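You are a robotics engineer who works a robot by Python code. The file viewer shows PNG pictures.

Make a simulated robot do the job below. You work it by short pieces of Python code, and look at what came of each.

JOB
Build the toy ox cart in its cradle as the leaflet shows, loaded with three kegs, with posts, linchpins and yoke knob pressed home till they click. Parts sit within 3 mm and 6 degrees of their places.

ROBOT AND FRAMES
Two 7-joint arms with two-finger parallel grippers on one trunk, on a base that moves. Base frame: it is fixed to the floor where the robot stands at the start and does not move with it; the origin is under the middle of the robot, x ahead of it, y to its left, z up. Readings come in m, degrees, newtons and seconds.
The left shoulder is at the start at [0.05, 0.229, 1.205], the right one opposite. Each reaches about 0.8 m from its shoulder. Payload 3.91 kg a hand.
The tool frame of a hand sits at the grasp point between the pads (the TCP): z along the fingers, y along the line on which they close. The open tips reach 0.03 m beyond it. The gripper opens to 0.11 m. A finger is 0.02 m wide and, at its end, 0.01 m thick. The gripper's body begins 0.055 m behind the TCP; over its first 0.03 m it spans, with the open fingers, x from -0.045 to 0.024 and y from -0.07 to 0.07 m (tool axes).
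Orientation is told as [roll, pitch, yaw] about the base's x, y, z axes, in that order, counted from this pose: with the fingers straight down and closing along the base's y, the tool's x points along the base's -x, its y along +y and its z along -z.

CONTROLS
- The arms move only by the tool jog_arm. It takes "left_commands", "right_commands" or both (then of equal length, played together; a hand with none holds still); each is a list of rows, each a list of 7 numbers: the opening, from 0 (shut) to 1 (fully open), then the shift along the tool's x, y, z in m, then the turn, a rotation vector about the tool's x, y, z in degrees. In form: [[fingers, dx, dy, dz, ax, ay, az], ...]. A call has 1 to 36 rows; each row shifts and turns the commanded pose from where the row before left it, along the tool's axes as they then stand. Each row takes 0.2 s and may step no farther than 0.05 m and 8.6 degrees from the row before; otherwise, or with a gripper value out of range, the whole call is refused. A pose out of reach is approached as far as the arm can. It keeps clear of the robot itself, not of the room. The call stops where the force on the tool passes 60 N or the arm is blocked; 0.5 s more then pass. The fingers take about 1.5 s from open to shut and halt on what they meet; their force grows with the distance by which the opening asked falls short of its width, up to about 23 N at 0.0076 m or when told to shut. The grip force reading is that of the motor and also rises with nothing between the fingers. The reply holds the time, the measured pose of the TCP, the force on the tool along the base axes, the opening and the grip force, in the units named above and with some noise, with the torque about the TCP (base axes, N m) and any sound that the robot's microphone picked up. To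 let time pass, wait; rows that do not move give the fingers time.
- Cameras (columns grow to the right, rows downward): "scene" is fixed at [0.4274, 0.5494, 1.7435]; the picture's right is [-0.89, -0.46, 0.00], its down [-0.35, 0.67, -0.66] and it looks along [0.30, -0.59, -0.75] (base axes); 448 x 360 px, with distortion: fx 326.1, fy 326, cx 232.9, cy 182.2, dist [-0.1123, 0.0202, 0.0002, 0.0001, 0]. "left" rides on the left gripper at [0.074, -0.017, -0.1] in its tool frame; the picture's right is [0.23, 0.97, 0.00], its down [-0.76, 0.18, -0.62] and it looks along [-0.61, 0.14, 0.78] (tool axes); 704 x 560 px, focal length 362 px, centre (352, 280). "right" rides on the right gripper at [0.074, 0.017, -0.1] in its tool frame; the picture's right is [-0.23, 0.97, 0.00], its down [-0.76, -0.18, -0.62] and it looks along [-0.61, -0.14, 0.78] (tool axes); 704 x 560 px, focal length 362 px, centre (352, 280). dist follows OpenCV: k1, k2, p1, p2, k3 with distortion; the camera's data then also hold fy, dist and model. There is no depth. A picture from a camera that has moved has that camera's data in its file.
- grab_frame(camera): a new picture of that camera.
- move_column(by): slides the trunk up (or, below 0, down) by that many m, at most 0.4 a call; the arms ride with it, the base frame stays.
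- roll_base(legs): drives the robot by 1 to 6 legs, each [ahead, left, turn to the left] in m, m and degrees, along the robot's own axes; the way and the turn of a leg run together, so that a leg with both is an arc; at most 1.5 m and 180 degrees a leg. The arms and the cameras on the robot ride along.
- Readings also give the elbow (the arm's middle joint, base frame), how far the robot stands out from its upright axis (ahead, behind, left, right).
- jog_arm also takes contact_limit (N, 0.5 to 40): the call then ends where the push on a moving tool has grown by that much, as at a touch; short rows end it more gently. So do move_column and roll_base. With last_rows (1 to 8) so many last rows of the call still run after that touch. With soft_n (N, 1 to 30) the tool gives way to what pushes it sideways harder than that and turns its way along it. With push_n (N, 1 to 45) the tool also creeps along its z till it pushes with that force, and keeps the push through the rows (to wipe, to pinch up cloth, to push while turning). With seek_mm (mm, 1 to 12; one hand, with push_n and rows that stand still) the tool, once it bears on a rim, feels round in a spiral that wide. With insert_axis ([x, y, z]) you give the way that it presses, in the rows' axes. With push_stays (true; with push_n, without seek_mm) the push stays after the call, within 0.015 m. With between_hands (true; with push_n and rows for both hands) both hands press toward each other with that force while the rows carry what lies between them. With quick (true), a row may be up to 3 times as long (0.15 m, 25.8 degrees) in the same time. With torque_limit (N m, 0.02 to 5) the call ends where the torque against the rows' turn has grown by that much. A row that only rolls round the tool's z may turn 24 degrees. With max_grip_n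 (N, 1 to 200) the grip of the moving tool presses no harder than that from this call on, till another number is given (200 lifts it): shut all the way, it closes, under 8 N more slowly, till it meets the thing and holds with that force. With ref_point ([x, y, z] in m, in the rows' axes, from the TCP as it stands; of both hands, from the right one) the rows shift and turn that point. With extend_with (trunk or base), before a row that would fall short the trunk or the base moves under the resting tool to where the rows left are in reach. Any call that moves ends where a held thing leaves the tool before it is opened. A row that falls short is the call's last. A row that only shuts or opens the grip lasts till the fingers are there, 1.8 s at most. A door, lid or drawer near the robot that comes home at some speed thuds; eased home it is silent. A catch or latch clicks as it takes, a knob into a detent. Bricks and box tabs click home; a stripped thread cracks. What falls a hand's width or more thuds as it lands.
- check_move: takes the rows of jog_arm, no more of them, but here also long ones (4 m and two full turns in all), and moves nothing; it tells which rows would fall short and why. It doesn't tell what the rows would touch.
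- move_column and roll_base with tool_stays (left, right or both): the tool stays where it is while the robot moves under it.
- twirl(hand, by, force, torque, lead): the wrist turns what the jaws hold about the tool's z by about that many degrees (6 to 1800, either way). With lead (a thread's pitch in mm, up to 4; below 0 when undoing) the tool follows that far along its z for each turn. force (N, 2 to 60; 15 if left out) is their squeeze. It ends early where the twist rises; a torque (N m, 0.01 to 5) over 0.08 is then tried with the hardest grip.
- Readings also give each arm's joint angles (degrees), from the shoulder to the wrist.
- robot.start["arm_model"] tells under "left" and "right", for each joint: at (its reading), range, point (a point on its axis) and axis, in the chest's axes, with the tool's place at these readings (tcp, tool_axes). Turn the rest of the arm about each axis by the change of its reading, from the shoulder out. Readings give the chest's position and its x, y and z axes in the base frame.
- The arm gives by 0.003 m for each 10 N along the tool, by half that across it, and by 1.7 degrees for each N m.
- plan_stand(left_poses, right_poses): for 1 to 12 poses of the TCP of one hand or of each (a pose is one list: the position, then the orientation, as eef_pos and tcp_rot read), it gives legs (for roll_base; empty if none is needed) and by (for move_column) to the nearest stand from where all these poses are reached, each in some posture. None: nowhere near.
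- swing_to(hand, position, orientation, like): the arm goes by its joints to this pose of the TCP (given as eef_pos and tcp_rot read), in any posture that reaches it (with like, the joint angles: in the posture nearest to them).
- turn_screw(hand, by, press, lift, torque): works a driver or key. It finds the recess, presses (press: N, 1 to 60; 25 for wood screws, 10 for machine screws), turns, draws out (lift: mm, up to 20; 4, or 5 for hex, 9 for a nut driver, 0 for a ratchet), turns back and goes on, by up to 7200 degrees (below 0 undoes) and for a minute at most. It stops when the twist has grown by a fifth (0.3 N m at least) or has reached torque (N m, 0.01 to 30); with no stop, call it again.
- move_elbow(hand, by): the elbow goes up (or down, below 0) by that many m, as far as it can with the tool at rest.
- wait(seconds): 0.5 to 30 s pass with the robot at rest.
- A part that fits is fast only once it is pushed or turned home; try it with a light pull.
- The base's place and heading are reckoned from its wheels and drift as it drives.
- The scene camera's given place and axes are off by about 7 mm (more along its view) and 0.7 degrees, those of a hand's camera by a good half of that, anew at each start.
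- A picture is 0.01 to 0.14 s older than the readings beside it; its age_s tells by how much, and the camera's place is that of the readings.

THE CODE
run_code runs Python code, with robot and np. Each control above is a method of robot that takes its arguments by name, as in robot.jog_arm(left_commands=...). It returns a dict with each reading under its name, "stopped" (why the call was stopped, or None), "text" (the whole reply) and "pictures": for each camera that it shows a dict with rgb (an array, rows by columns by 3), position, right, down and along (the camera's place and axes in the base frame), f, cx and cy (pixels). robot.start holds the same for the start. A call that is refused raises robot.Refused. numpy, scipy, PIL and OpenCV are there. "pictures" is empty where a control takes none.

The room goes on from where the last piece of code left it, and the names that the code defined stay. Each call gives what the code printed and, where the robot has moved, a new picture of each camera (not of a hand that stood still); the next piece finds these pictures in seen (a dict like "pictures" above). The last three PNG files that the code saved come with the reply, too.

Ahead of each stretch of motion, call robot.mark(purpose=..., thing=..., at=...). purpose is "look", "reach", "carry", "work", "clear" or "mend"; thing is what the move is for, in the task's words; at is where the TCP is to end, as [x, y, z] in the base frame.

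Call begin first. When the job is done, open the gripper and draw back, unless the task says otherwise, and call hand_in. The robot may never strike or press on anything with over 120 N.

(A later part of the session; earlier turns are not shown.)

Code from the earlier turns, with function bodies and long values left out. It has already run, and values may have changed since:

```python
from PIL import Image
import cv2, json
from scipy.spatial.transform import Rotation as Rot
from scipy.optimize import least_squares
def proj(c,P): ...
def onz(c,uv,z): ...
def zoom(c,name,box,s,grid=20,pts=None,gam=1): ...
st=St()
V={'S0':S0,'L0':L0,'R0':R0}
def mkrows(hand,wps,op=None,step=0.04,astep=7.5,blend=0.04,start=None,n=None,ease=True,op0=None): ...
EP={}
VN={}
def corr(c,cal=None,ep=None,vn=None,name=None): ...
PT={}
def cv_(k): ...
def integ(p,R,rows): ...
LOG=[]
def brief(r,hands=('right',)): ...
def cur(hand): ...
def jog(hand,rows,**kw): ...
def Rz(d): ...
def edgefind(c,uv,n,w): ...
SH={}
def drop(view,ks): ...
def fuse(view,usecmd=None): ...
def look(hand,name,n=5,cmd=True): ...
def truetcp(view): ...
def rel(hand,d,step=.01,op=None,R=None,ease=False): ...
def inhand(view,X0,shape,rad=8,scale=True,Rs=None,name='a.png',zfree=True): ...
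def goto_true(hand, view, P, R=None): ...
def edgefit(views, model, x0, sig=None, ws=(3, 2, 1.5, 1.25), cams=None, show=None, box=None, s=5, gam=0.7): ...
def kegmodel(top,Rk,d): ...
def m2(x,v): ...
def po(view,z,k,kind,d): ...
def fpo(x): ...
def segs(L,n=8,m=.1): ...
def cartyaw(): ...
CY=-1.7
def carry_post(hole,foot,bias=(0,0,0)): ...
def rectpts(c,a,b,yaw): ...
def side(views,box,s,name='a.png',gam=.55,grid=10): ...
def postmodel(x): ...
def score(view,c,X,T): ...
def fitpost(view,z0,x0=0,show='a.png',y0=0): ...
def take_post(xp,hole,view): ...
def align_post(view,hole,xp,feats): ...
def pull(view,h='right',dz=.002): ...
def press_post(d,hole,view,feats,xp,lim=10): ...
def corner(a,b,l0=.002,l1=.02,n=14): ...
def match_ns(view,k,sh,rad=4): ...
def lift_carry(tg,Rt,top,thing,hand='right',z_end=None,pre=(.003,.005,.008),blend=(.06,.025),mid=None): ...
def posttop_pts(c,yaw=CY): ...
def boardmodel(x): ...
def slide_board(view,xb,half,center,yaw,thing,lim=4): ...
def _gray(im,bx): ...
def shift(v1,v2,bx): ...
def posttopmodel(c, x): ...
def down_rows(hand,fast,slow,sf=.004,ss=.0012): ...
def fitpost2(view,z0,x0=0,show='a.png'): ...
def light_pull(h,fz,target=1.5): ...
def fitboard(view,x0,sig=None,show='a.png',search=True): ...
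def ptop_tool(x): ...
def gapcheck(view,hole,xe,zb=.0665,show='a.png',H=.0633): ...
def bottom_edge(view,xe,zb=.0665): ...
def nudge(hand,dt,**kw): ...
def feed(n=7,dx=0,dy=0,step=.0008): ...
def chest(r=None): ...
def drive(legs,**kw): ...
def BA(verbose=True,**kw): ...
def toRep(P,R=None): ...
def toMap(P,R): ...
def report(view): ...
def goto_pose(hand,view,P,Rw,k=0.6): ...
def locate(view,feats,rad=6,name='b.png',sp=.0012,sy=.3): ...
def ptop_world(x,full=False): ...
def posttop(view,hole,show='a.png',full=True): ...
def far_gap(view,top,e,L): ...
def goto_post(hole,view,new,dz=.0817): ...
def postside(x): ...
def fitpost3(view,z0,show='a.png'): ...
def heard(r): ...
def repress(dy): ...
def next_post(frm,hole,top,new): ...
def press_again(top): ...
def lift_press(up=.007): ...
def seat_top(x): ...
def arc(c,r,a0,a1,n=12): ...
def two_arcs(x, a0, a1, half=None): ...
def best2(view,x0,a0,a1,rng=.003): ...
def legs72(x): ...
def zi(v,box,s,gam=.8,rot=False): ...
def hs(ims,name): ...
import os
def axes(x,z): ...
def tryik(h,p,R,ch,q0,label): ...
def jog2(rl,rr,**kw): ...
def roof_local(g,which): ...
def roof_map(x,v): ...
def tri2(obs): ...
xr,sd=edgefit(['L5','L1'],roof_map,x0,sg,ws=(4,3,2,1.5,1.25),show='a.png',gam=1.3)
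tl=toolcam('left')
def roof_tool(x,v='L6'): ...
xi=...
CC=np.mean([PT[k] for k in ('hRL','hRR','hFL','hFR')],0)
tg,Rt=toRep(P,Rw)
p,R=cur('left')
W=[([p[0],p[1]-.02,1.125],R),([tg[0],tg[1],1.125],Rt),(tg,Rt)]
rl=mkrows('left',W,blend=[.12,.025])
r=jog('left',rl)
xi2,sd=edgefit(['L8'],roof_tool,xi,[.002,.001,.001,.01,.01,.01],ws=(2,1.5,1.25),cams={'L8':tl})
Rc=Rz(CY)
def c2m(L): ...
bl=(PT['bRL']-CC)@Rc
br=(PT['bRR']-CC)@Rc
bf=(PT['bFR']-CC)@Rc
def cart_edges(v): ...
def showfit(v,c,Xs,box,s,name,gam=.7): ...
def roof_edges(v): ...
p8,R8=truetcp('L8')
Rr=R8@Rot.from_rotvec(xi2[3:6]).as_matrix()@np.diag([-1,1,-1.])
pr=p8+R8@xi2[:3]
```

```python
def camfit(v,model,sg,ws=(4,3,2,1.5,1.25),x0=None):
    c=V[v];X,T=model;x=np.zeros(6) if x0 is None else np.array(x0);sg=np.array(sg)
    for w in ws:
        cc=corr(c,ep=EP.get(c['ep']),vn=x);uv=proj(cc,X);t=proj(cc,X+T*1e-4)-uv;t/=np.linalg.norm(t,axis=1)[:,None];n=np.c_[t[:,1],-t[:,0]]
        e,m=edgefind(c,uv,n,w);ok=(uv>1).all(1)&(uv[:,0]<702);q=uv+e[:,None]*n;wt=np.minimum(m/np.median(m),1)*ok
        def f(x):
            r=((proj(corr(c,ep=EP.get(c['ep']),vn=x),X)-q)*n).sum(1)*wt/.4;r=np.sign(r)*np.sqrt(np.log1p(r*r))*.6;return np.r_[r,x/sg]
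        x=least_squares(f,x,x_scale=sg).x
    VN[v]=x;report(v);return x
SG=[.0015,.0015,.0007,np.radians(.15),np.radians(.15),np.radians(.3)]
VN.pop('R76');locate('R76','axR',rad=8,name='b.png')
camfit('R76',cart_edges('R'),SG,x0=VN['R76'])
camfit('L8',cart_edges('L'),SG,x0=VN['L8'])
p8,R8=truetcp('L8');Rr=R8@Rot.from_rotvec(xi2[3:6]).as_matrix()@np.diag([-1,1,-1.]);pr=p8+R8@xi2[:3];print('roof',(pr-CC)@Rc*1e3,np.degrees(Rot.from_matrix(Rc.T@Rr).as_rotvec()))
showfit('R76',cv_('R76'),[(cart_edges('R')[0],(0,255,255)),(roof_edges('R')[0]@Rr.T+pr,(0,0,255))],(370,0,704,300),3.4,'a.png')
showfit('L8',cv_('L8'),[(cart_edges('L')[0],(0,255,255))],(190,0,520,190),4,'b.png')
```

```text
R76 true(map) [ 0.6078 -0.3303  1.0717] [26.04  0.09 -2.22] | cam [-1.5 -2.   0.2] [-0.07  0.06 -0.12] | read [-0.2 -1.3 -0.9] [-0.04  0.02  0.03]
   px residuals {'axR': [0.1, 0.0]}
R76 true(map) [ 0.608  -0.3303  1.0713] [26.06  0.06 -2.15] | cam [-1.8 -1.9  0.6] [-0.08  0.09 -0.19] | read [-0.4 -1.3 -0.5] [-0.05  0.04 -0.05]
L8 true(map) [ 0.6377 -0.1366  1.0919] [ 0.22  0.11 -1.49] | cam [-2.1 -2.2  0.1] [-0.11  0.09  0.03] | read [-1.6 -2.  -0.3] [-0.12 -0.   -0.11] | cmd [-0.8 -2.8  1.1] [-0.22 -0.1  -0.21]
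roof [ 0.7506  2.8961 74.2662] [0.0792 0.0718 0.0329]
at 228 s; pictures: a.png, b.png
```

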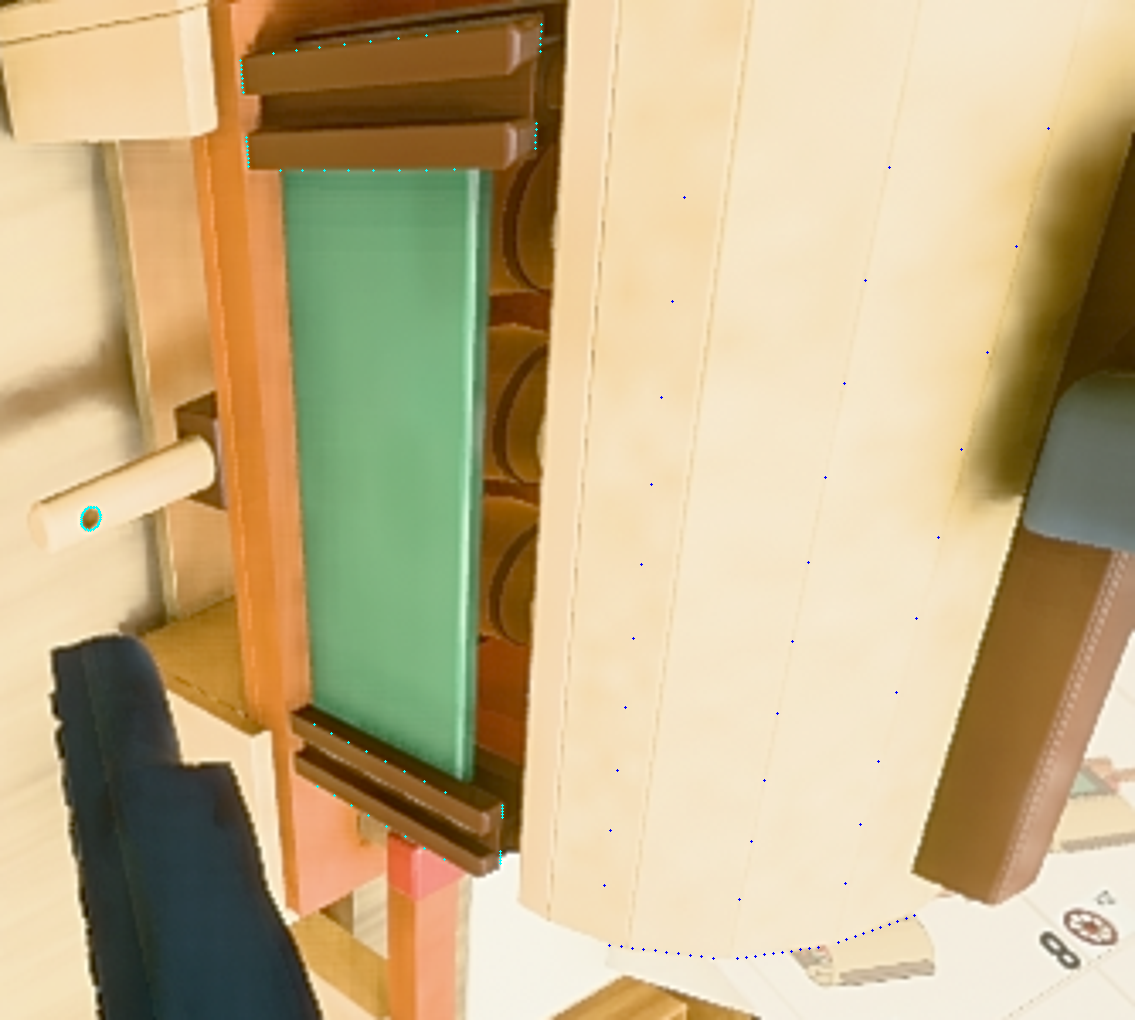

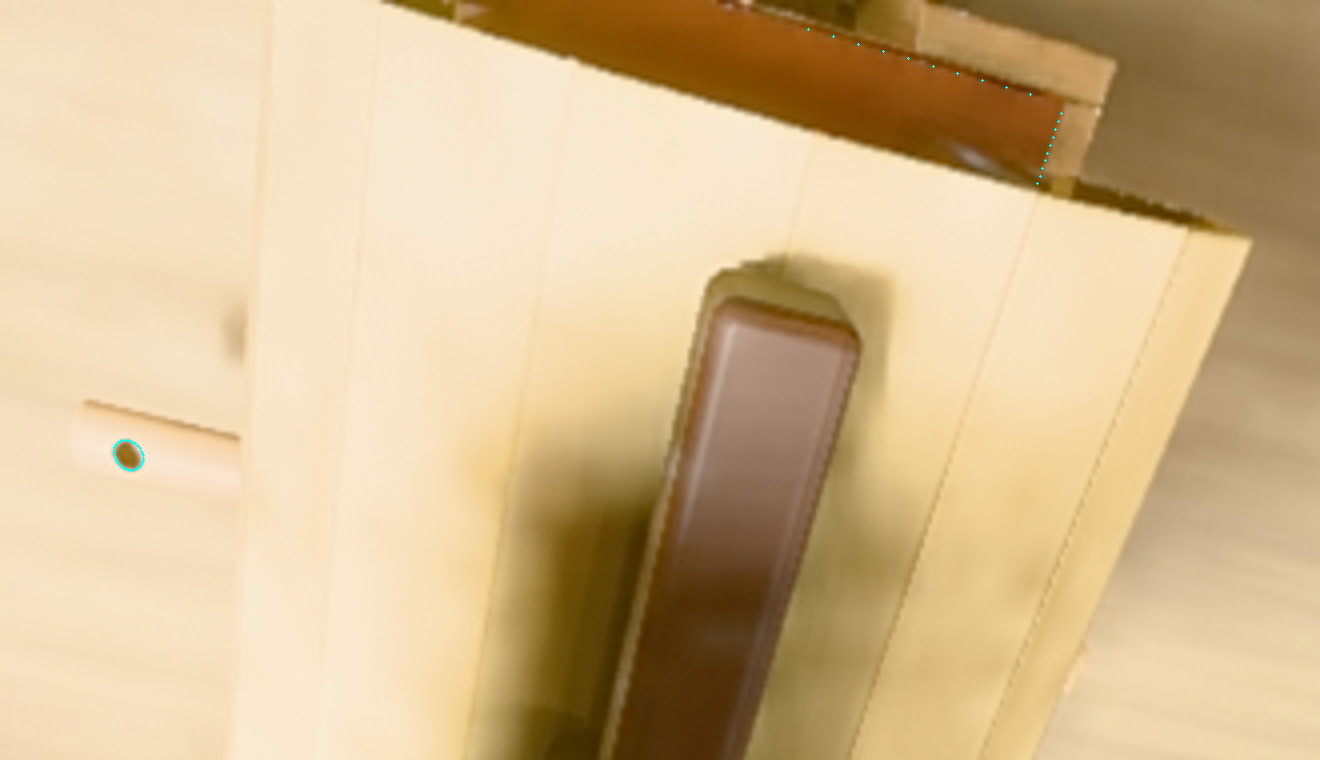

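```python
def roof_off(view):
    locate(view,'axR',rad=8,name='b.png');camfit(view,cart_edges('L'),SG,x0=VN[view])
    xi2,sd=edgefit([view],roof_tool,xi,[.002,.001,.0003,.003,.003,.01],ws=(2,1.5,1.25),cams={view:tl})
    p8,R8=truetcp(view);Rr=R8@Rot.from_rotvec(xi2[3:6]).as_matrix()@np.diag([-1,1,-1.]);pr=p8+R8@xi2[:3];d=(pr-CC)@Rc;print('in hand',(xi2[:3]*1e3).round(2),np.degrees(xi2[3:]).round(2),'roof',d*1e3,np.degrees(Rot.from_matrix(Rc.T@Rr).as_rotvec()));return d,pr,Rr
r=jog('left',rel('left',Rc@[-.0007,-.0028,-.002],step=.002));brief(r,['left']);look('left','L9');look('right','R77',cmd=False)
d,pr,Rr=roof_off('L9')
locate('R77','axR',rad=8,name='b.png');camfit('R77',cart_edges('R'),SG,x0=VN['R77'])
a,b,zr,Ls,zc,y1,z1=xr[3:10]
Xr=segs([np.array(l,float) for l in ([[0,-b,zr-.0007],[a,-b,zr-.0007]],[[a,-b,zc],[a,-b,zr]],[[0,-b,.0475],[a,-b,.0475]])],10,.05)[0]
showfit('R77',cv_('R77'),[(cart_edges('R')[0],(0,255,255)),(np.vstack([roof_edges('R')[0],Xr])@Rr.T+pr,(0,0,255))],(370,0,704,300),3.4,'a.png')
```

```text
t=229.3 stopped=None err=[-0.   0.3 -0.9] [0.2 0.1 0.1]
 left p=[0.6388, -0.1398, 1.0885] rot=[0.2, 0.1, -1.4] F=[0.6, 0.3, -0.5] T=[0.04, 0.03, -0.02] w=0.0113 g=23.0 q=[109.3, 18.7, -93.0, 119.2, -72.3, 84.3, -82.6]
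 | left joints allow a turn about the tool's z of: [90.0, -310.0]
 | heard: pop chest [0.3347, -0.1528, 1.2057]
L9 true(map) [ 0.6365 -0.1389  1.0898] [ 0.24  0.11 -1.37] | cam [-0.5 -3.   0.3] [-0.09  0.04 -0.18] | read [-0.4 -2.1 -1.3] [-0.04 -0.01 -0.23] | cmd [-0.5 -3.3  1.2] [-0.24 -0.11 -0.33]
   px residuals {'axR': [0.1, 0.0]}
L9 true(map) [ 0.6373 -0.1394  1.0894] [ 0.3   0.11 -1.65] | cam [-1.3 -2.5  0.8] [-0.16  0.04  0.09] | read [-1.2 -1.6 -0.9] [-0.1  -0.01  0.05] | cmd [-1.3 -2.9  1.6] [-0.31 -0.11 -0.05]
in hand [-12.27  -0.23  80.97] [-0.05 -0.08  0.17] roof [ 0.4686  0.3145 71.9638] [ 0.3491  0.0366 -0.112 ]
R77 true(map) [ 0.6079 -0.3305  1.0715] [26.    0.09 -2.34] | cam [-1.6 -2.   0.2] [-0.01  0.07 -0.03] | read [-0.2 -1.3 -0.9] [-0.1   0.01 -0.06]
   px residuals {'axR': [0.1, 0.0]}
R77 true(map) [ 0.6078 -0.3307  1.072 ] [25.98  0.08 -2.25] | cam [-1.5 -1.8 -0.4] [ 0.01  0.08 -0.12] | read [-0.1 -1.1 -1.4] [-0.08  0.02 -0.15]
at 229 s; pictures: scene, b.png, a.png
```

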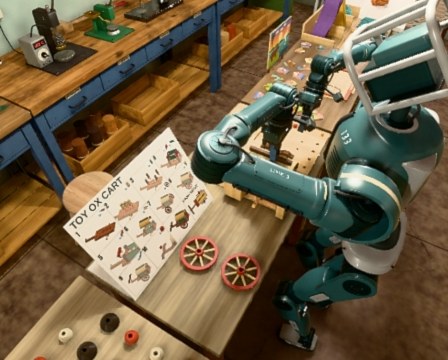

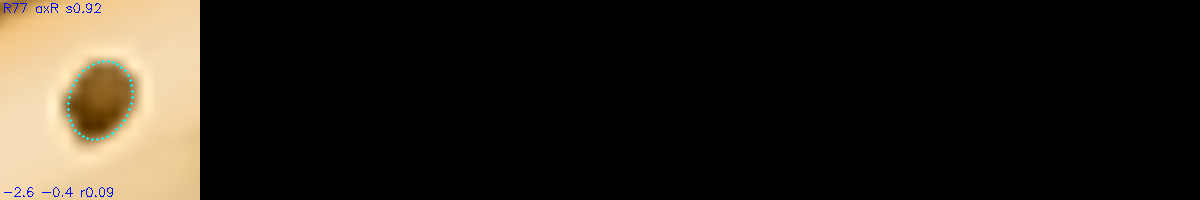

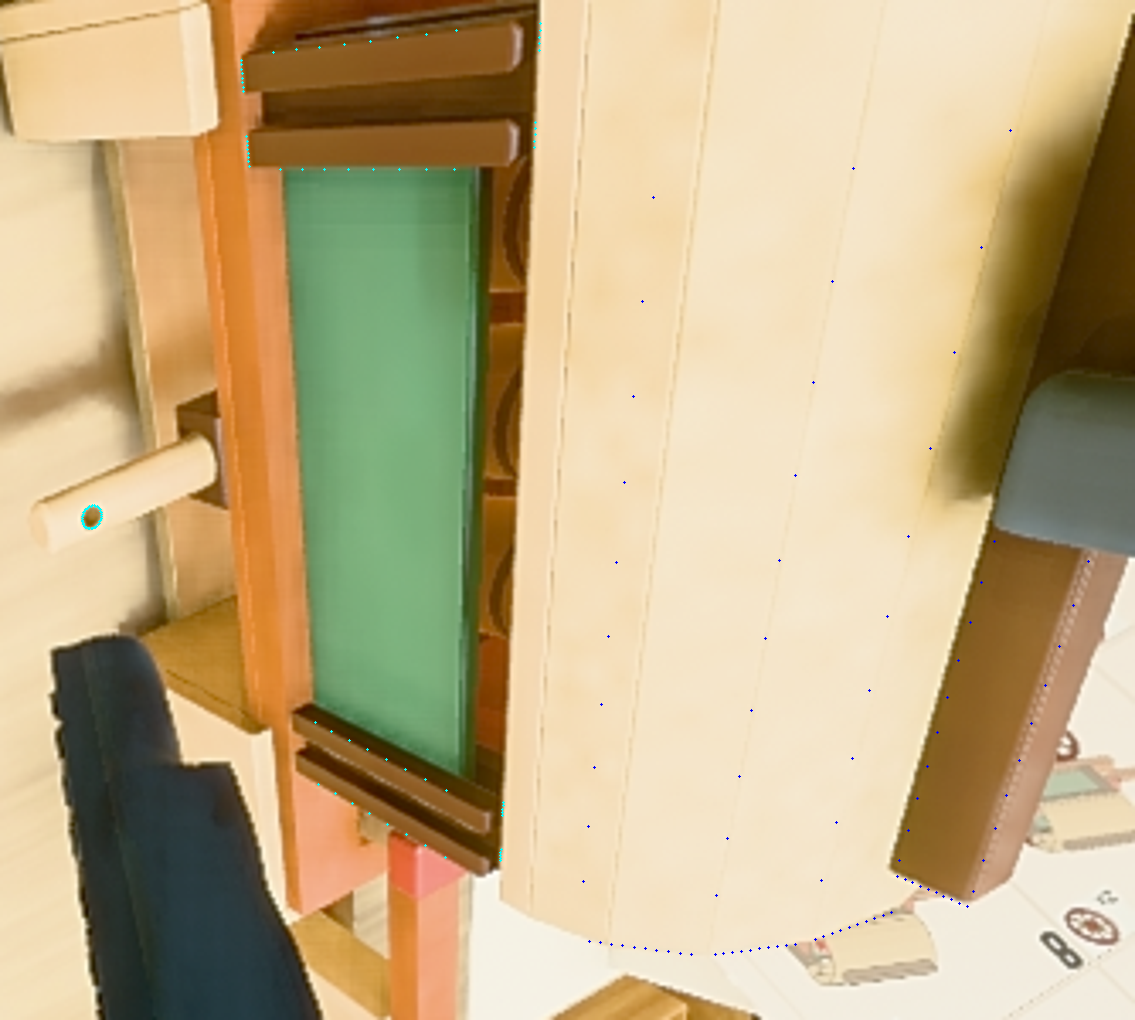

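```python
locate('R75','axR',rad=8,name='b.png');camfit('R75',cart_edges('R'),SG,x0=VN['R75'])
c=cv_('R75');Xs=[]
for k in ('hRR','hFR','hFL'):
    Xs+=[(arc(PT[k]+[0,0,.070],.0018,0,360,12)[0],(0,255,255)),(arc(PT[k]+[0,0,.068],.0033,0,360,16)[0],(0,0,255))]
ims=[]
for box in ((505,0,565,50),(495,220,555,270),(575,170,635,220)):
    showfit('R75',c,Xs,box,8,'tmp.png',gam=.5);ims.append(np.array(Image.open('tmp.png')))
hs(ims,'a.png')
ims=[]
for v in ('R76','R77'): ims.append(zi(v,(430,0,570,70),5,.5))
i2=[zi(v,(430,200,570,280),5,.5) for v in ('R76','R77')]
Image.fromarray(np.vstack([np.hstack(ims),np.hstack(i2)])).save('b.png')
for v,uvs in (('R76',[(535.5,20),(523.5,250)]),('R77',[(528,20),(517.5,250)])):
    c=cv_(v)
    for uv in uvs:
        o=np.array(c['position']);dd=onz(c,uv,.9)-o;o=(o-CC)@Rc;dd=dd@Rc
        print(v,uv,[((o+dd*(y-o[1])/dd[1])*1e3).round(1).tolist() for y in (-.047,-.051,-.055)])
```

```text
R75 true(map) [ 0.6077 -0.3304  1.0718] [26.06  0.09 -2.32] | cam [-1.3 -2.1 -0. ] [-0.06  0.07 -0.04] | read [-0.1 -1.4 -1.1] [-0.06  0.01 -0.07] | cmd [-1.3 -2.1 -0. ] [-0.06  0.07 -0.04]
   px residuals {'axR': [0.1, 0.0]}
R75 true(map) [ 0.608  -0.3303  1.0711] [26.09  0.05 -2.2 ] | cam [-1.7 -2.2  0.7] [-0.09  0.1  -0.16] | read [-0.5 -1.5 -0.4] [-0.09  0.05 -0.19] | cmd [-1.7 -2.2  0.7] [-0.09  0.1  -0.16]
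R76 (535.5, 20) [[-70.4, -47.0, 70.0], [-71.2, -51.0, 73.7], [-71.9, -55.0, 77.4]]
R76 (523.5, 250) [[66.3, -47.0, 71.5], [62.2, -51.0, 75.2], [58.2, -55.0, 78.9]]
R77 (528, 20) [[-70.5, -47.0, 65.6], [-71.3, -51.0, 69.4], [-72.1, -55.0, 73.3]]
R77 (517.5, 250) [[69.8, -47.0, 66.1], [65.6, -51.0, 69.9], [61.5, -55.0, 73.8]]
at 229 s; pictures: a.png, tmp.png, b.png
```

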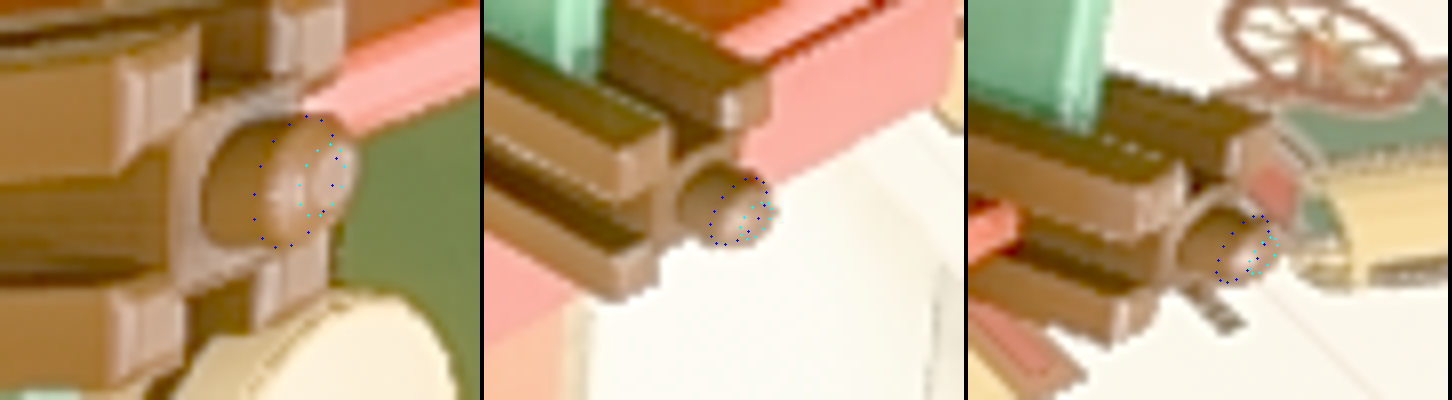

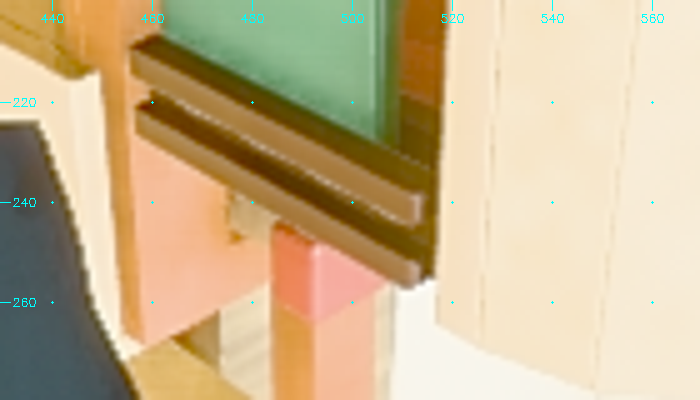

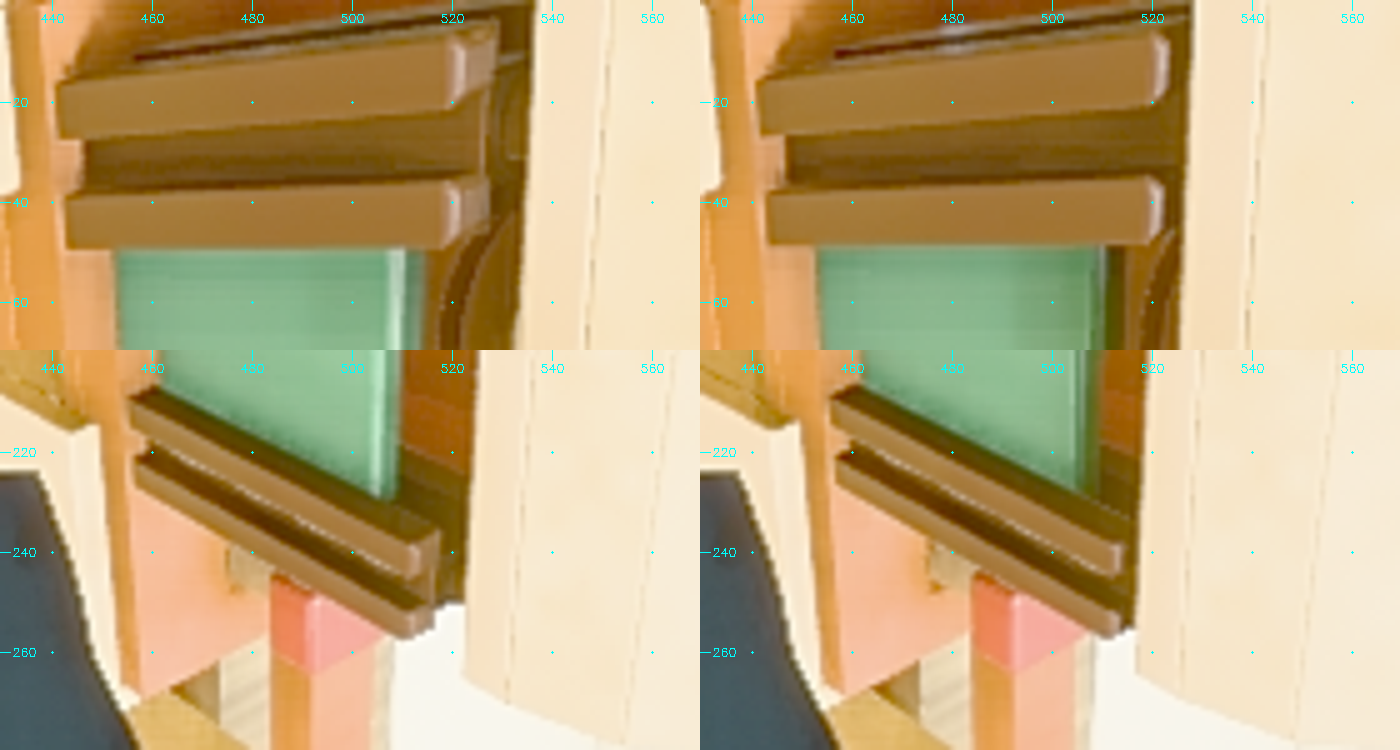

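```python
robot.mark(purpose='carry',thing='roof',at=[0.6385,-0.140,1.083])
rows=[[0,0,0,0,0,0,0]]+rel('left',Rc@[-.0003,-.0002,-.003],step=.001)+[[0,0,0,0,0,0,0]]*3
r=jog('left',rows,max_grip_n=3);brief(r,['left']);look('left','L10');look('right','R78',cmd=False)
d,pr,Rr=roof_off('L10')
ims=[zi(v,(430,0,570,70),5,.5) for v in ('R77','R78')];i2=[zi(v,(430,200,570,280),5,.5) for v in ('R77','R78')]
Image.fromarray(np.vstack([np.hstack(ims),np.hstack(i2)])).save('b.png');os.remove('tmp.png')
```

```text
t=230.9 stopped=None err=[-0.4  1.8 -1.5] [0.1 0.1 0.1]
 left p=[0.638, -0.1394, 1.0849] rot=[0.2, 0.1, -1.4] F=[-0.3, 0.4, -0.9] T=[0.01, 0.05, -0.03] w=0.0119 g=3.2 q=[109.0, 18.7, -93.3, 119.5, -72.7, 84.0, -82.4]
 | left_mean force: [0.2, 0.38, -0.61]
 | right_mean force: [-0.41, 0.29, -0.19]
 | left joints allow a turn about the tool's z of: [90.0, -310.0] chest [0.3348, -0.1529, 1.2057]
L10 true(map) [ 0.6361 -0.1385  1.0864] [ 0.23  0.11 -1.37] | cam [-0.7 -2.1  0. ] [-0.09  0.04 -0.2 ] | read [-0.7 -2.1 -1.5] [-0.03 -0.01 -0.22] | cmd [-0.3 -3.9  1.6] [-0.23 -0.1  -0.33]
   px residuals {'axR': [0.1, 0.0]}
L10 true(map) [ 0.637  -0.139   1.0858] [ 0.3   0.11 -1.7 ] | cam [-1.7 -1.6  0.7] [-0.16  0.04  0.13] | read [-1.7 -1.5 -0.9] [-0.1  -0.01  0.11] | cmd [-1.3 -3.4  2.2] [-0.3 -0.1  0. ]
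in hand [-12.28  -0.21  81.  ] [-0.05 -0.08  0.18] roof [ 0.1634  0.6178 68.3511] [ 0.3523  0.0299 -0.1865]
at 231 s; pictures: scene, left, b.png
```

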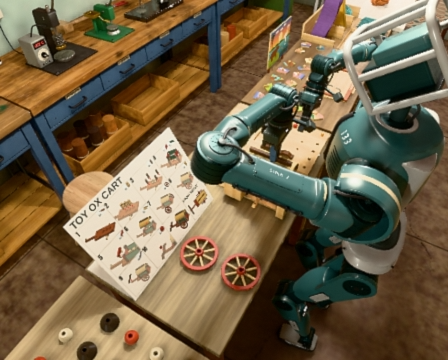

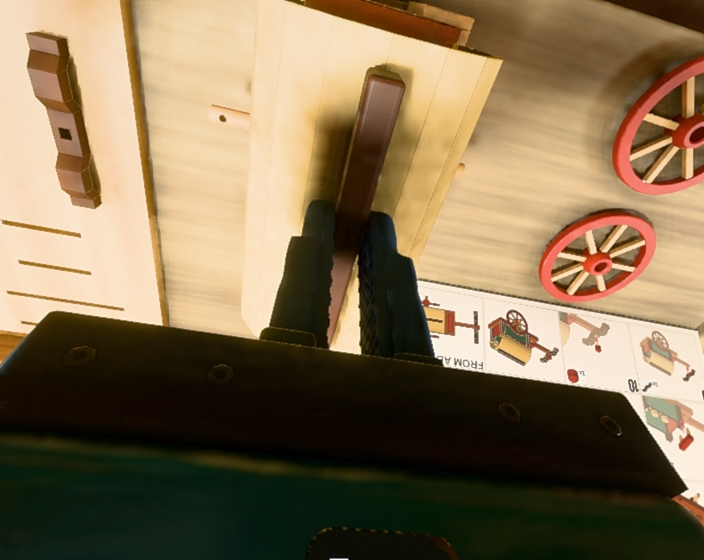

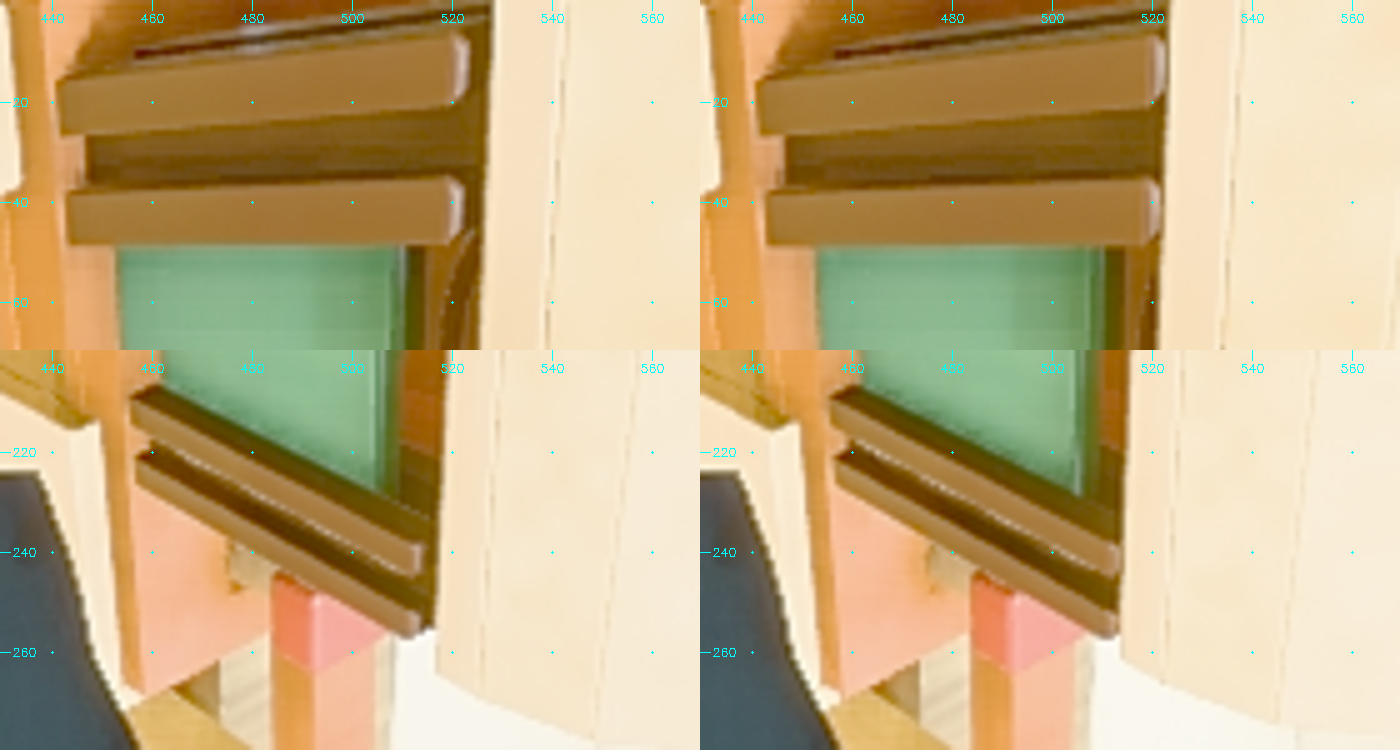

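```python
rows=rel('left',Rc@[0,-.0001,-.0036],step=.0009)+[[0,0,0,0,0,0,0]]*3
r=jog('left',rows);brief(r,['left']);look('left','L11');look('right','R79',cmd=False)
d,pr,Rr=roof_off('L11')
ims=[zi(v,(430,0,570,70),5,.5) for v in ('R78','R79')];i2=[zi(v,(430,200,570,280),5,.5) for v in ('R78','R79')]
Image.fromarray(np.vstack([np.hstack(ims),np.hstack(i2)])).save('b.png');os.remove('tmp.png')
```

```text
t=232.6 stopped=None err=[0.8 1.9 0.7] [0.2 0.1 0.2]
 left p=[0.6384, -0.14, 1.0828] rot=[0.2, 0.0, -1.4] F=[0.5, 0.1, 2.8] T=[0.0, -0.01, 0.0] w=0.012 g=3.9 q=[108.8, 18.7, -93.5, 119.6, -73.1, 83.8, -82.3]
 | left_mean force: [-0.15, 0.2, 3.25]
 | right_mean force: [0.06, -0.26, -0.15]
 | left joints allow a turn about the tool's z of: [90.0, -310.0] chest [0.3346, -0.1528, 1.2057]
L11 true(map) [ 0.6364 -0.139   1.084 ] [ 0.24  0.05 -1.39] | cam [ 0.2 -1.7  1.1] [-0.07  0.07 -0.16] | read [-0.7 -2.2 -1.2] [-0.04 -0.05 -0.21] | cmd [-0.6 -3.5  0.4] [-0.24 -0.04 -0.31]
   px residuals {'axR': [0.1, 0.0]}
L11 true(map) [ 0.6372 -0.1394  1.0837] [ 0.3   0.05 -1.72] | cam [-0.6 -1.3  1.4] [-0.13  0.07  0.18] | read [-1.4 -1.8 -0.9] [-0.11 -0.05  0.13] | cmd [-1.4 -3.2  0.7] [-0.31 -0.04  0.02]
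in hand [-12.22  -0.06  80.91] [-0.08 -0.04  0.14] roof [ 0.3523  0.4614 66.3503] [ 0.3799  0.0081 -0.1638]
at 233 s; pictures: scene, b.png
```

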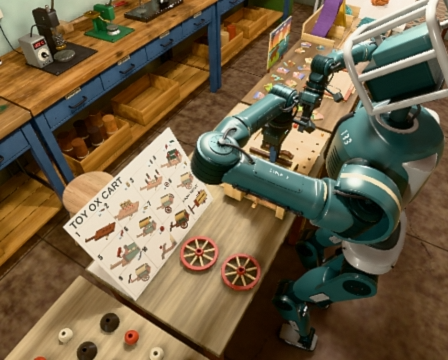

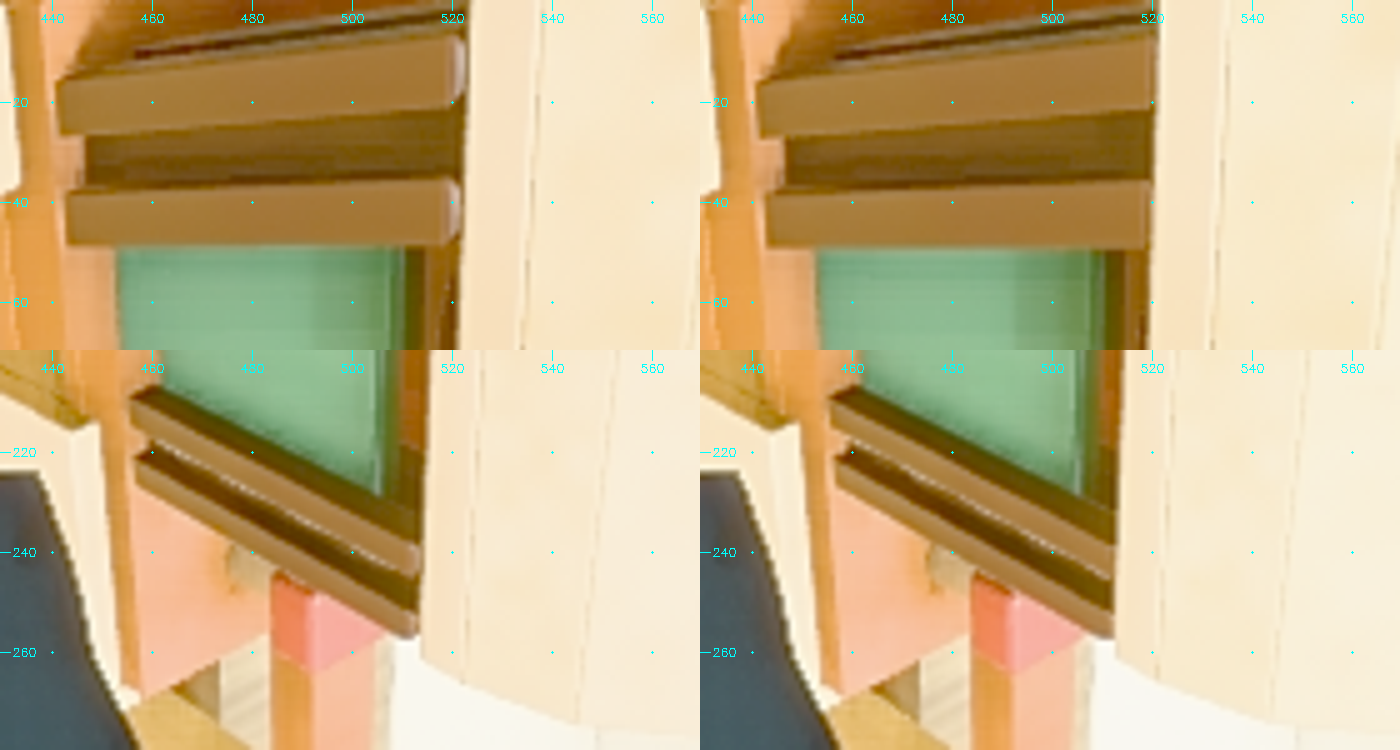

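```python
robot.mark(purpose='mend',thing='post',at=[0.6385,-0.140,1.083])
c0=st.cmd['left'];rows=[[0,0,0,0,0,0,0]]+rel('left',[0,0,-.006],step=.0015)+[[0,0,0,0,0,0,0]]*3
r=jog('left',rows,max_grip_n=15);st.cmd['left']=integ(*c0,rows);brief(r,['left']);look('left','L12',cmd=False);look('right','R80',cmd=False);
```

```text
t=234.5 stopped=None err=[1.5 1.8 3.8] [ 0.1 -0.2  0.1]
 left p=[0.6381, -0.1402, 1.0818] rot=[0.1, -0.2, -1.4] F=[0.1, 1.1, 10.5] T=[0.03, -0.01, 0.0] w=0.0114 g=13.1 q=[108.5, 18.7, -93.7, 119.7, -73.7, 83.6, -82.2]
 | left_mean force: [-0.66, 1.05, 11.01]
 | right_mean force: [-0.24, -0.52, -0.08]
 | left joints allow a turn about the tool's z of: [90.0, -310.0] chest [0.3342, -0.1527, 1.2057]
at 235 s; pictures: scene
```

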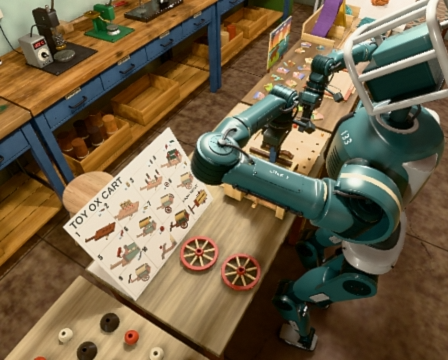

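```python
import re
for i,(h,tgt,t) in enumerate(LOG):
    if 'heard' in t or (i+1<len(LOG) and 'heard' in LOG[i+1][2]):
        g=lambda k:(re.search(k+r': (.*)',t) or [0,''])[1]
        print(i,g('time'),h,np.round(tgt[0],4),g(h+'_eef_pos'),'F',g(h+'_ft_force'),g(h+'_mean force'),'w',g(h+'_gripper_width'),g(h+'_finger_force'),'|',g('heard'))
```

```text
21 57.5 right [ 0.7181 -0.1009  1.0056] [0.7173, -0.1003, 1.0054] F [0.0, -0.1, 0.2]  w 0.0176 22.7 | 
22 59.8 right [ 0.7176 -0.1014  0.9862] [0.7187, -0.101, 0.9896] F [-0.2, 0.2, 0.1]  w 0.0176 23.2 | snap
27 69.5 right [ 0.7151 -0.1827  1.0073] [0.7139, -0.1829, 1.005] F [0.9, 1.0, 0.0]  w 0.0175 23.1 | 
28 71.3 right [ 0.7157 -0.1827  0.9853] [0.715, -0.1831, 0.9881] F [-1.8, -0.5, 8.1]  w 0.0175 22.4 | snap
34 82.5 right [ 0.5821 -0.0968  1.0055] [0.5821, -0.0985, 1.0039] F [0.3, 0.2, 0.1]  w 0.0175 22.9 | 
35 84.4 right [ 0.5823 -0.0966  0.9841] [0.5821, -0.098, 0.9874] F [-0.7, -1.1, 7.6]  w 0.0175 23.3 | snap
40 95.3 right [ 0.5789 -0.1787  1.0049] [0.5793, -0.1787, 1.0034] F [0.1, -0.3, -0.5]  w 0.0176 23.2 | 
41 97.3 right [ 0.5798 -0.1793  0.984 ] [0.5796, -0.1793, 0.9861] F [0.0, -1.8, 8.0]  w 0.0176 23.8 | snap
48 110.3 right [ 0.582  -0.1382  1.0003] [0.5819, -0.1387, 1.0652] F [0.1, 0.1, -0.5]  w 0.0038 23.3 | 
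49 111.4 right [ 0.5819 -0.138   0.998 ] [0.5823, -0.1386, 1.0651] F [-0.1, -0.5, 0.5]  w 0.0038 23.5 | pop
51 114.4 right [ 0.5819 -0.139   1.0601] [0.582, -0.1391, 1.0593] F [0.6, 0.1, 0.0]  w 0.0038 22.9 | 
52 118.9 right [ 0.5819 -0.139   0.9981] [0.5804, -0.1383, 1.0026] F [-0.4, 0.2, 1.7]  w 0.0038 23.2 | pop
54 121.4 right [ 0.5824 -0.0969  1.0023] [0.5824, -0.0979, 1.003] F [-0.5, 0.0, -0.1]  w 0.031 0.2 | 
55 122.4 right [ 0.5828 -0.0969  1.0023] [0.5828, -0.0985, 1.0017] F [-1.2, 0.1, 0.6]  w 0.0178 11.5 | snap
56 123.5 right [ 0.5828 -0.0969  1.0045] [0.5829, -0.0968, 1.0038] F [0.2, -1.3, -0.2] [0.01, 0.32, -0.01] w 0.0176 13.5 | pop
57 124.4 right [ 0.5828 -0.0969  1.0105] [0.5834, -0.0981, 1.0104] F [0.3, -0.2, -0.4]  w 0.0175 22.7 | 
58 126.2 right [ 0.5828 -0.0969  0.9985] [0.5836, -0.0978, 1.0023] F [-0.4, -1.9, 10.3]  w 0.0175 22.5 | snap
67 141.7 right [ 0.7176 -0.1422  1.0591] [0.7185, -0.142, 1.0592] F [-0.2, -0.2, -0.3]  w 0.0041 23.0 | 
68 146.3 right [ 0.7172 -0.1423  0.9991] [0.7188, -0.1417, 1.0021] F [0.2, 1.0, -0.3]  w 0.0041 23.5 | pop, pop
87 184.1 right [ 0.5824 -0.1791  1.0161] [0.5826, -0.1787, 1.0166] F [0.4, 0.1, 0.2]  w 0.0173 23.0 | 
88 185.1 right [ 0.5824 -0.1791  1.0231] [0.5821, -0.1775, 1.0235] F [0.8, 0.1, -4.5]  w 0.0173 23.0 | snap
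92 191.5 right [ 0.7183 -0.1815  1.0235] [0.7184, -0.1825, 1.0232] F [-0.3, -0.3, -0.4]  w 0.0292 0.1 | 
93 192.8 right [ 0.7183 -0.1831  1.0186] [0.7171, -0.1839, 1.0188] F [0.3, 1.1, -0.3] [0.19, 0.16, -0.05] w 0.0174 23.1 | snap
95 195.4 right [ 0.7183 -0.1831  1.0191] [0.7172, -0.1838, 1.0188] F [0.0, -0.1, 0.5] [-0.24, -0.08, 0.05] w 0.0174 23.3 | 
96 196.3 right [ 0.7183 -0.1831  1.0199] [0.7182, -0.1827, 1.0195] F [-1.3, -0.3, -0.1] [-0.49, -0.35, 0.29] w 0.0174 22.9 | pop
97 197.4 right [ 0.7183 -0.1831  1.0269] [0.7185, -0.1838, 1.0264] F [0.2, 1.0, -1.4]  w 0.0174 23.3 | 
98 199.4 right [ 0.7183 -0.1831  1.0147] [0.7177, -0.1819, 1.0195] F [-0.9, -1.9, 10.4] [-1.12, -1.42, 9.33] w 0.0174 22.7 | snap
101 203.2 right [ 0.7202 -0.1012  1.019 ] [0.7198, -0.1014, 1.0195] F [-0.2, -0.6, 0.4]  w 0.0291 0.1 | 
102 204.0 right [ 0.7202 -0.1012  1.017 ] [0.7194, -0.1006, 1.0177] F [-0.2, -0.2, 0.1] [-0.14, 0.0, 0.72] w 0.0174 23.2 | snap
113 228.5 left [ 0.6395 -0.1383  1.093 ] [0.6388, -0.1374, 1.0916] F [0.0, 0.6, 1.6]  w 0.0113 22.6 | 
114 229.3 left [ 0.6388 -0.141   1.091 ] [0.6388, -0.1398, 1.0885] F [0.6, 0.3, -0.5]  w 0.0113 23.0 | pop
at 235 s; pictures: none, as the robot has not moved
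```

```python
c0=st.cmd['left'];rows=[[0,0,0,0,0,0,0]]+rel('left',[-.0003,.0005,-.010],step=.002)+[[0,0,0,0,0,0,0]]*3
r=jog('left',rows,max_grip_n=200);st.cmd['left']=integ(*c0,rows);brief(r,['left']);look('left','L13',cmd=False);look('right','R81',cmd=False);
```

```text
t=236.6 stopped=None err=[-0.3  0.7 12. ] [-0.1 -0.6  0.1]
 left p=[0.6387, -0.1392, 1.0787] rot=[-0.1, -0.7, -1.4] F=[2.7, 3.0, 30.5] T=[0.08, 0.01, -0.04] w=0.0112 g=22.7 q=[108.3, 18.8, -93.9, 120.2, -74.6, 83.2, -81.7]
 | left_mean force: [2.28, 3.27, 30.75]
 | right_mean force: [0.47, -0.24, 0.33]
 | left joints allow a turn about the tool's z of: [90.0, -310.0]
 | heard: snap chest [0.3328, -0.1538, 1.2051]
at 237 s; pictures: scene
```

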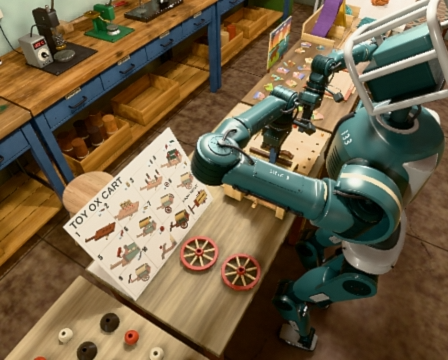

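```python
c0=st.cmd['left'];rows=rel('left',[.0003,-.0002,.0075],step=.0025)+[[0,0,0,0,0,0,0]]*2
r=jog('left',rows);st.cmd['left']=integ(*c0,rows);brief(r,['left'])
```

```text
t=237.9 stopped=None err=[-0.6  0.9  4.6] [-0.1 -0.6  0.1]
 left p=[0.6387, -0.1392, 1.0788] rot=[-0.1, -0.7, -1.4] F=[0.5, -0.4, 10.1] T=[-0.02, -0.17, 0.04] w=0.0112 g=22.6 q=[108.3, 18.9, -93.8, 120.3, -74.5, 83.3, -81.7]
 | left_mean force: [0.21, -0.55, 10.93]
 | right_mean force: [-0.09, -0.09, -0.32]
 | left joints allow a turn about the tool's z of: [90.0, -310.0] chest [0.333, -0.153, 1.2051]
at 238 s; pictures: scene
```

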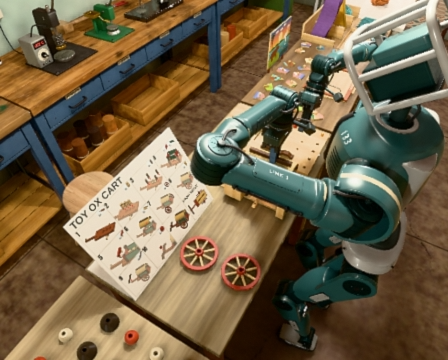

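```python
robot.mark(purpose='clear',thing='roof',at=[0.6387,-0.1392,1.11])
c0=st.cmd['left'];rows=rel('left',[0,0,.0038],step=.0019)+[[.24,0,0,0,0,0,0]]
r=jog('left',rows,max_grip_n=2);st.cmd['left']=integ(*c0,rows);brief(r,['left']);look('left','L14',cmd=False);look('right','R82',cmd=False)
ims=[zi(v,(430,0,570,70),5,.5) for v in ('R79','R82')];i2=[zi(v,(430,200,570,280),5,.5) for v in ('R79','R82')]
Image.fromarray(np.vstack([np.hstack(ims),np.hstack(i2)])).save('b.png');os.remove('tmp.png')
d,pr,Rr=roof_off('L14')
```

```text
t=239.0 stopped=None err=[-0.6  1.5 -0.7] [ 0.1 -0.2 -0. ]
 left p=[0.6378, -0.14, 1.0781] rot=[-0.1, -0.2, -1.5] F=[-0.5, 0.6, 0.5] T=[-0.01, 0.01, -0.01] w=0.0262 g=0.0 q=[108.1, 19.0, -93.8, 120.3, -74.3, 83.3, -81.9]
 | left joints allow a turn about the tool's z of: [90.0, -310.0] chest [0.3334, -0.153, 1.2051]
L14 true(map) [ 0.6359 -0.138   1.0785] [ 0.05 -0.21 -1.48] | cam [-0.7 -2.7  0.4] [ 0.03  0.03 -0.26] | read [-0.8 -3.2 -0.4] [-0.15  0.01 -0.22]
   px residuals {'axR': [0.1, 0.0]}
L14 true(map) [ 0.6367 -0.1384  1.0781] [ 0.12 -0.21 -1.81] | cam [-1.5 -2.3  0.9] [-0.05  0.03  0.07] | read [-1.6 -2.8  0. ] [-0.22  0.02  0.11]
in hand [-13.16   0.68  80.79] [-0.39 -0.15  0.11] roof [ 1.1616  1.8662 60.9408] [ 0.5109 -0.3581 -0.2139]
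at 239 s; pictures: scene, left, b.png
```

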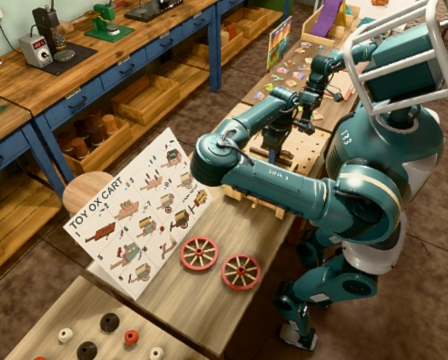

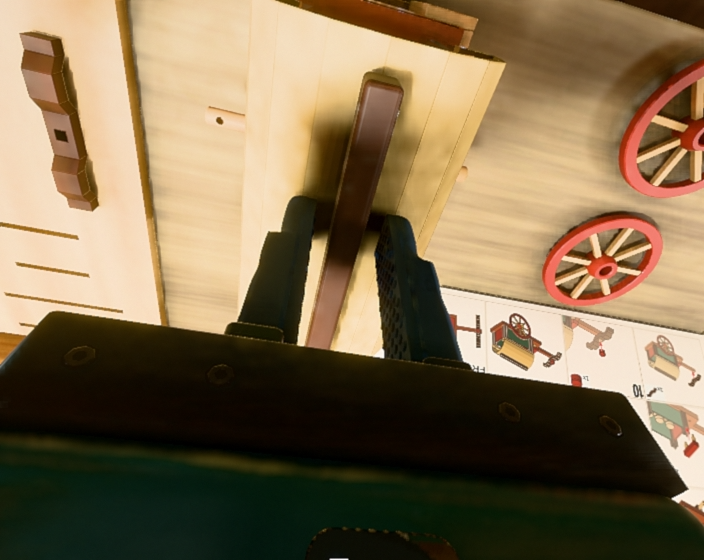

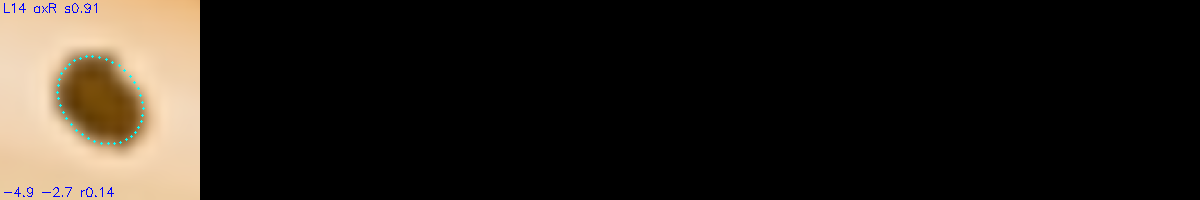

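```python
def circ(c,r,n=24,a0=0,a1=360): return arc(np.array(c,float),r,a0,a1-(360/n if a1-a0==360 else 0),n)
def wheel_local(g,phi,parts='oihs'):
    Ro,Ri,zr,zh,rh,rb,zs,ws_=g;X=[];T=[]
    def add(a): X.append(a[0]);T.append(a[1])
    if 'o' in parts: add(circ([0,0,zr-.0005],Ro,40))
    if 'i' in parts: add(circ([0,0,zr],Ri,40))
    if 'h' in parts: add(circ([0,0,zh],rh,16));add(circ([0,0,zh],rb,12))
    if 's' in parts:
        for k in range(8):
            R=Rz(phi+45*k)
            for s in (-1,1): add(segs([np.array([[.02,s*ws_,zs],[.04,s*ws_,zs]])@R.T],3,.1))
    return np.vstack(X),np.vstack(T)
c=cv_('L5')
for uv in ((100,186),(36,195),(28,240),(70,286),(124,308),(172,301),(190,266),(161,219)):
    P=onz(c,uv,.866);dd=P-onz(c,(104,262.5),.875);print(np.round(dd*1e3,1),round(np.degrees(np.arctan2(dd[1],dd[0]))%45,1))
print(onz(c,(104,262.5),.875),tri2([('L5',(104,262.5)),('R74',(669,80)),('L8',(598,260))]))
g0=[.058,.047,.869,.875,.0105,.007,.866,.0025]
def wm(x,v):
    X,T=wheel_local(x[3:],x[2]);return X+[x[0],x[1],0],T
vs=['L5','L7','R74','L8','L14']
x2,sd=edgefit(vs,wm,[*PT['w2'][:2],-2.,*g0],[.002,.002,2,.002,.002,.002,.002,.001,.001,.002,.0005],ws=(3,2,1.5,1.25),show='a.png',gam=1);print((x2*1e3).round(1),(sd*1e3).round(2))
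```

```text
[-47.7   4.   -9. ] 40.3
[-35.3 -33.1  -9. ] 43.1
[ -1.8 -48.5  -9. ] 42.9
[ 33.1 -33.8  -9. ] 44.4
[48.  -1.6 -9. ] 43.1
[34.6 33.1 -9. ] 43.7
[ 0.4 48.4 -9. ] 44.5
[-32.3  34.5  -9. ] 43.1
[0.7353 0.1546 0.875 ] (array([0.7344, 0.1554, 0.8749]), [array([ 1.1, -1. ]), array([ 2.4, -2.1]), array([-3. ,  1.2])])
[  734.1   155.3 -1913.     57.6    47.5   869.8   876.9    10.3     6.2   868.      3. ] [  0.08   0.06 125.81   0.1    0.09   0.11   0.17   0.16   0.14   0.11   0.07]
at 239 s; pictures: a.png
```

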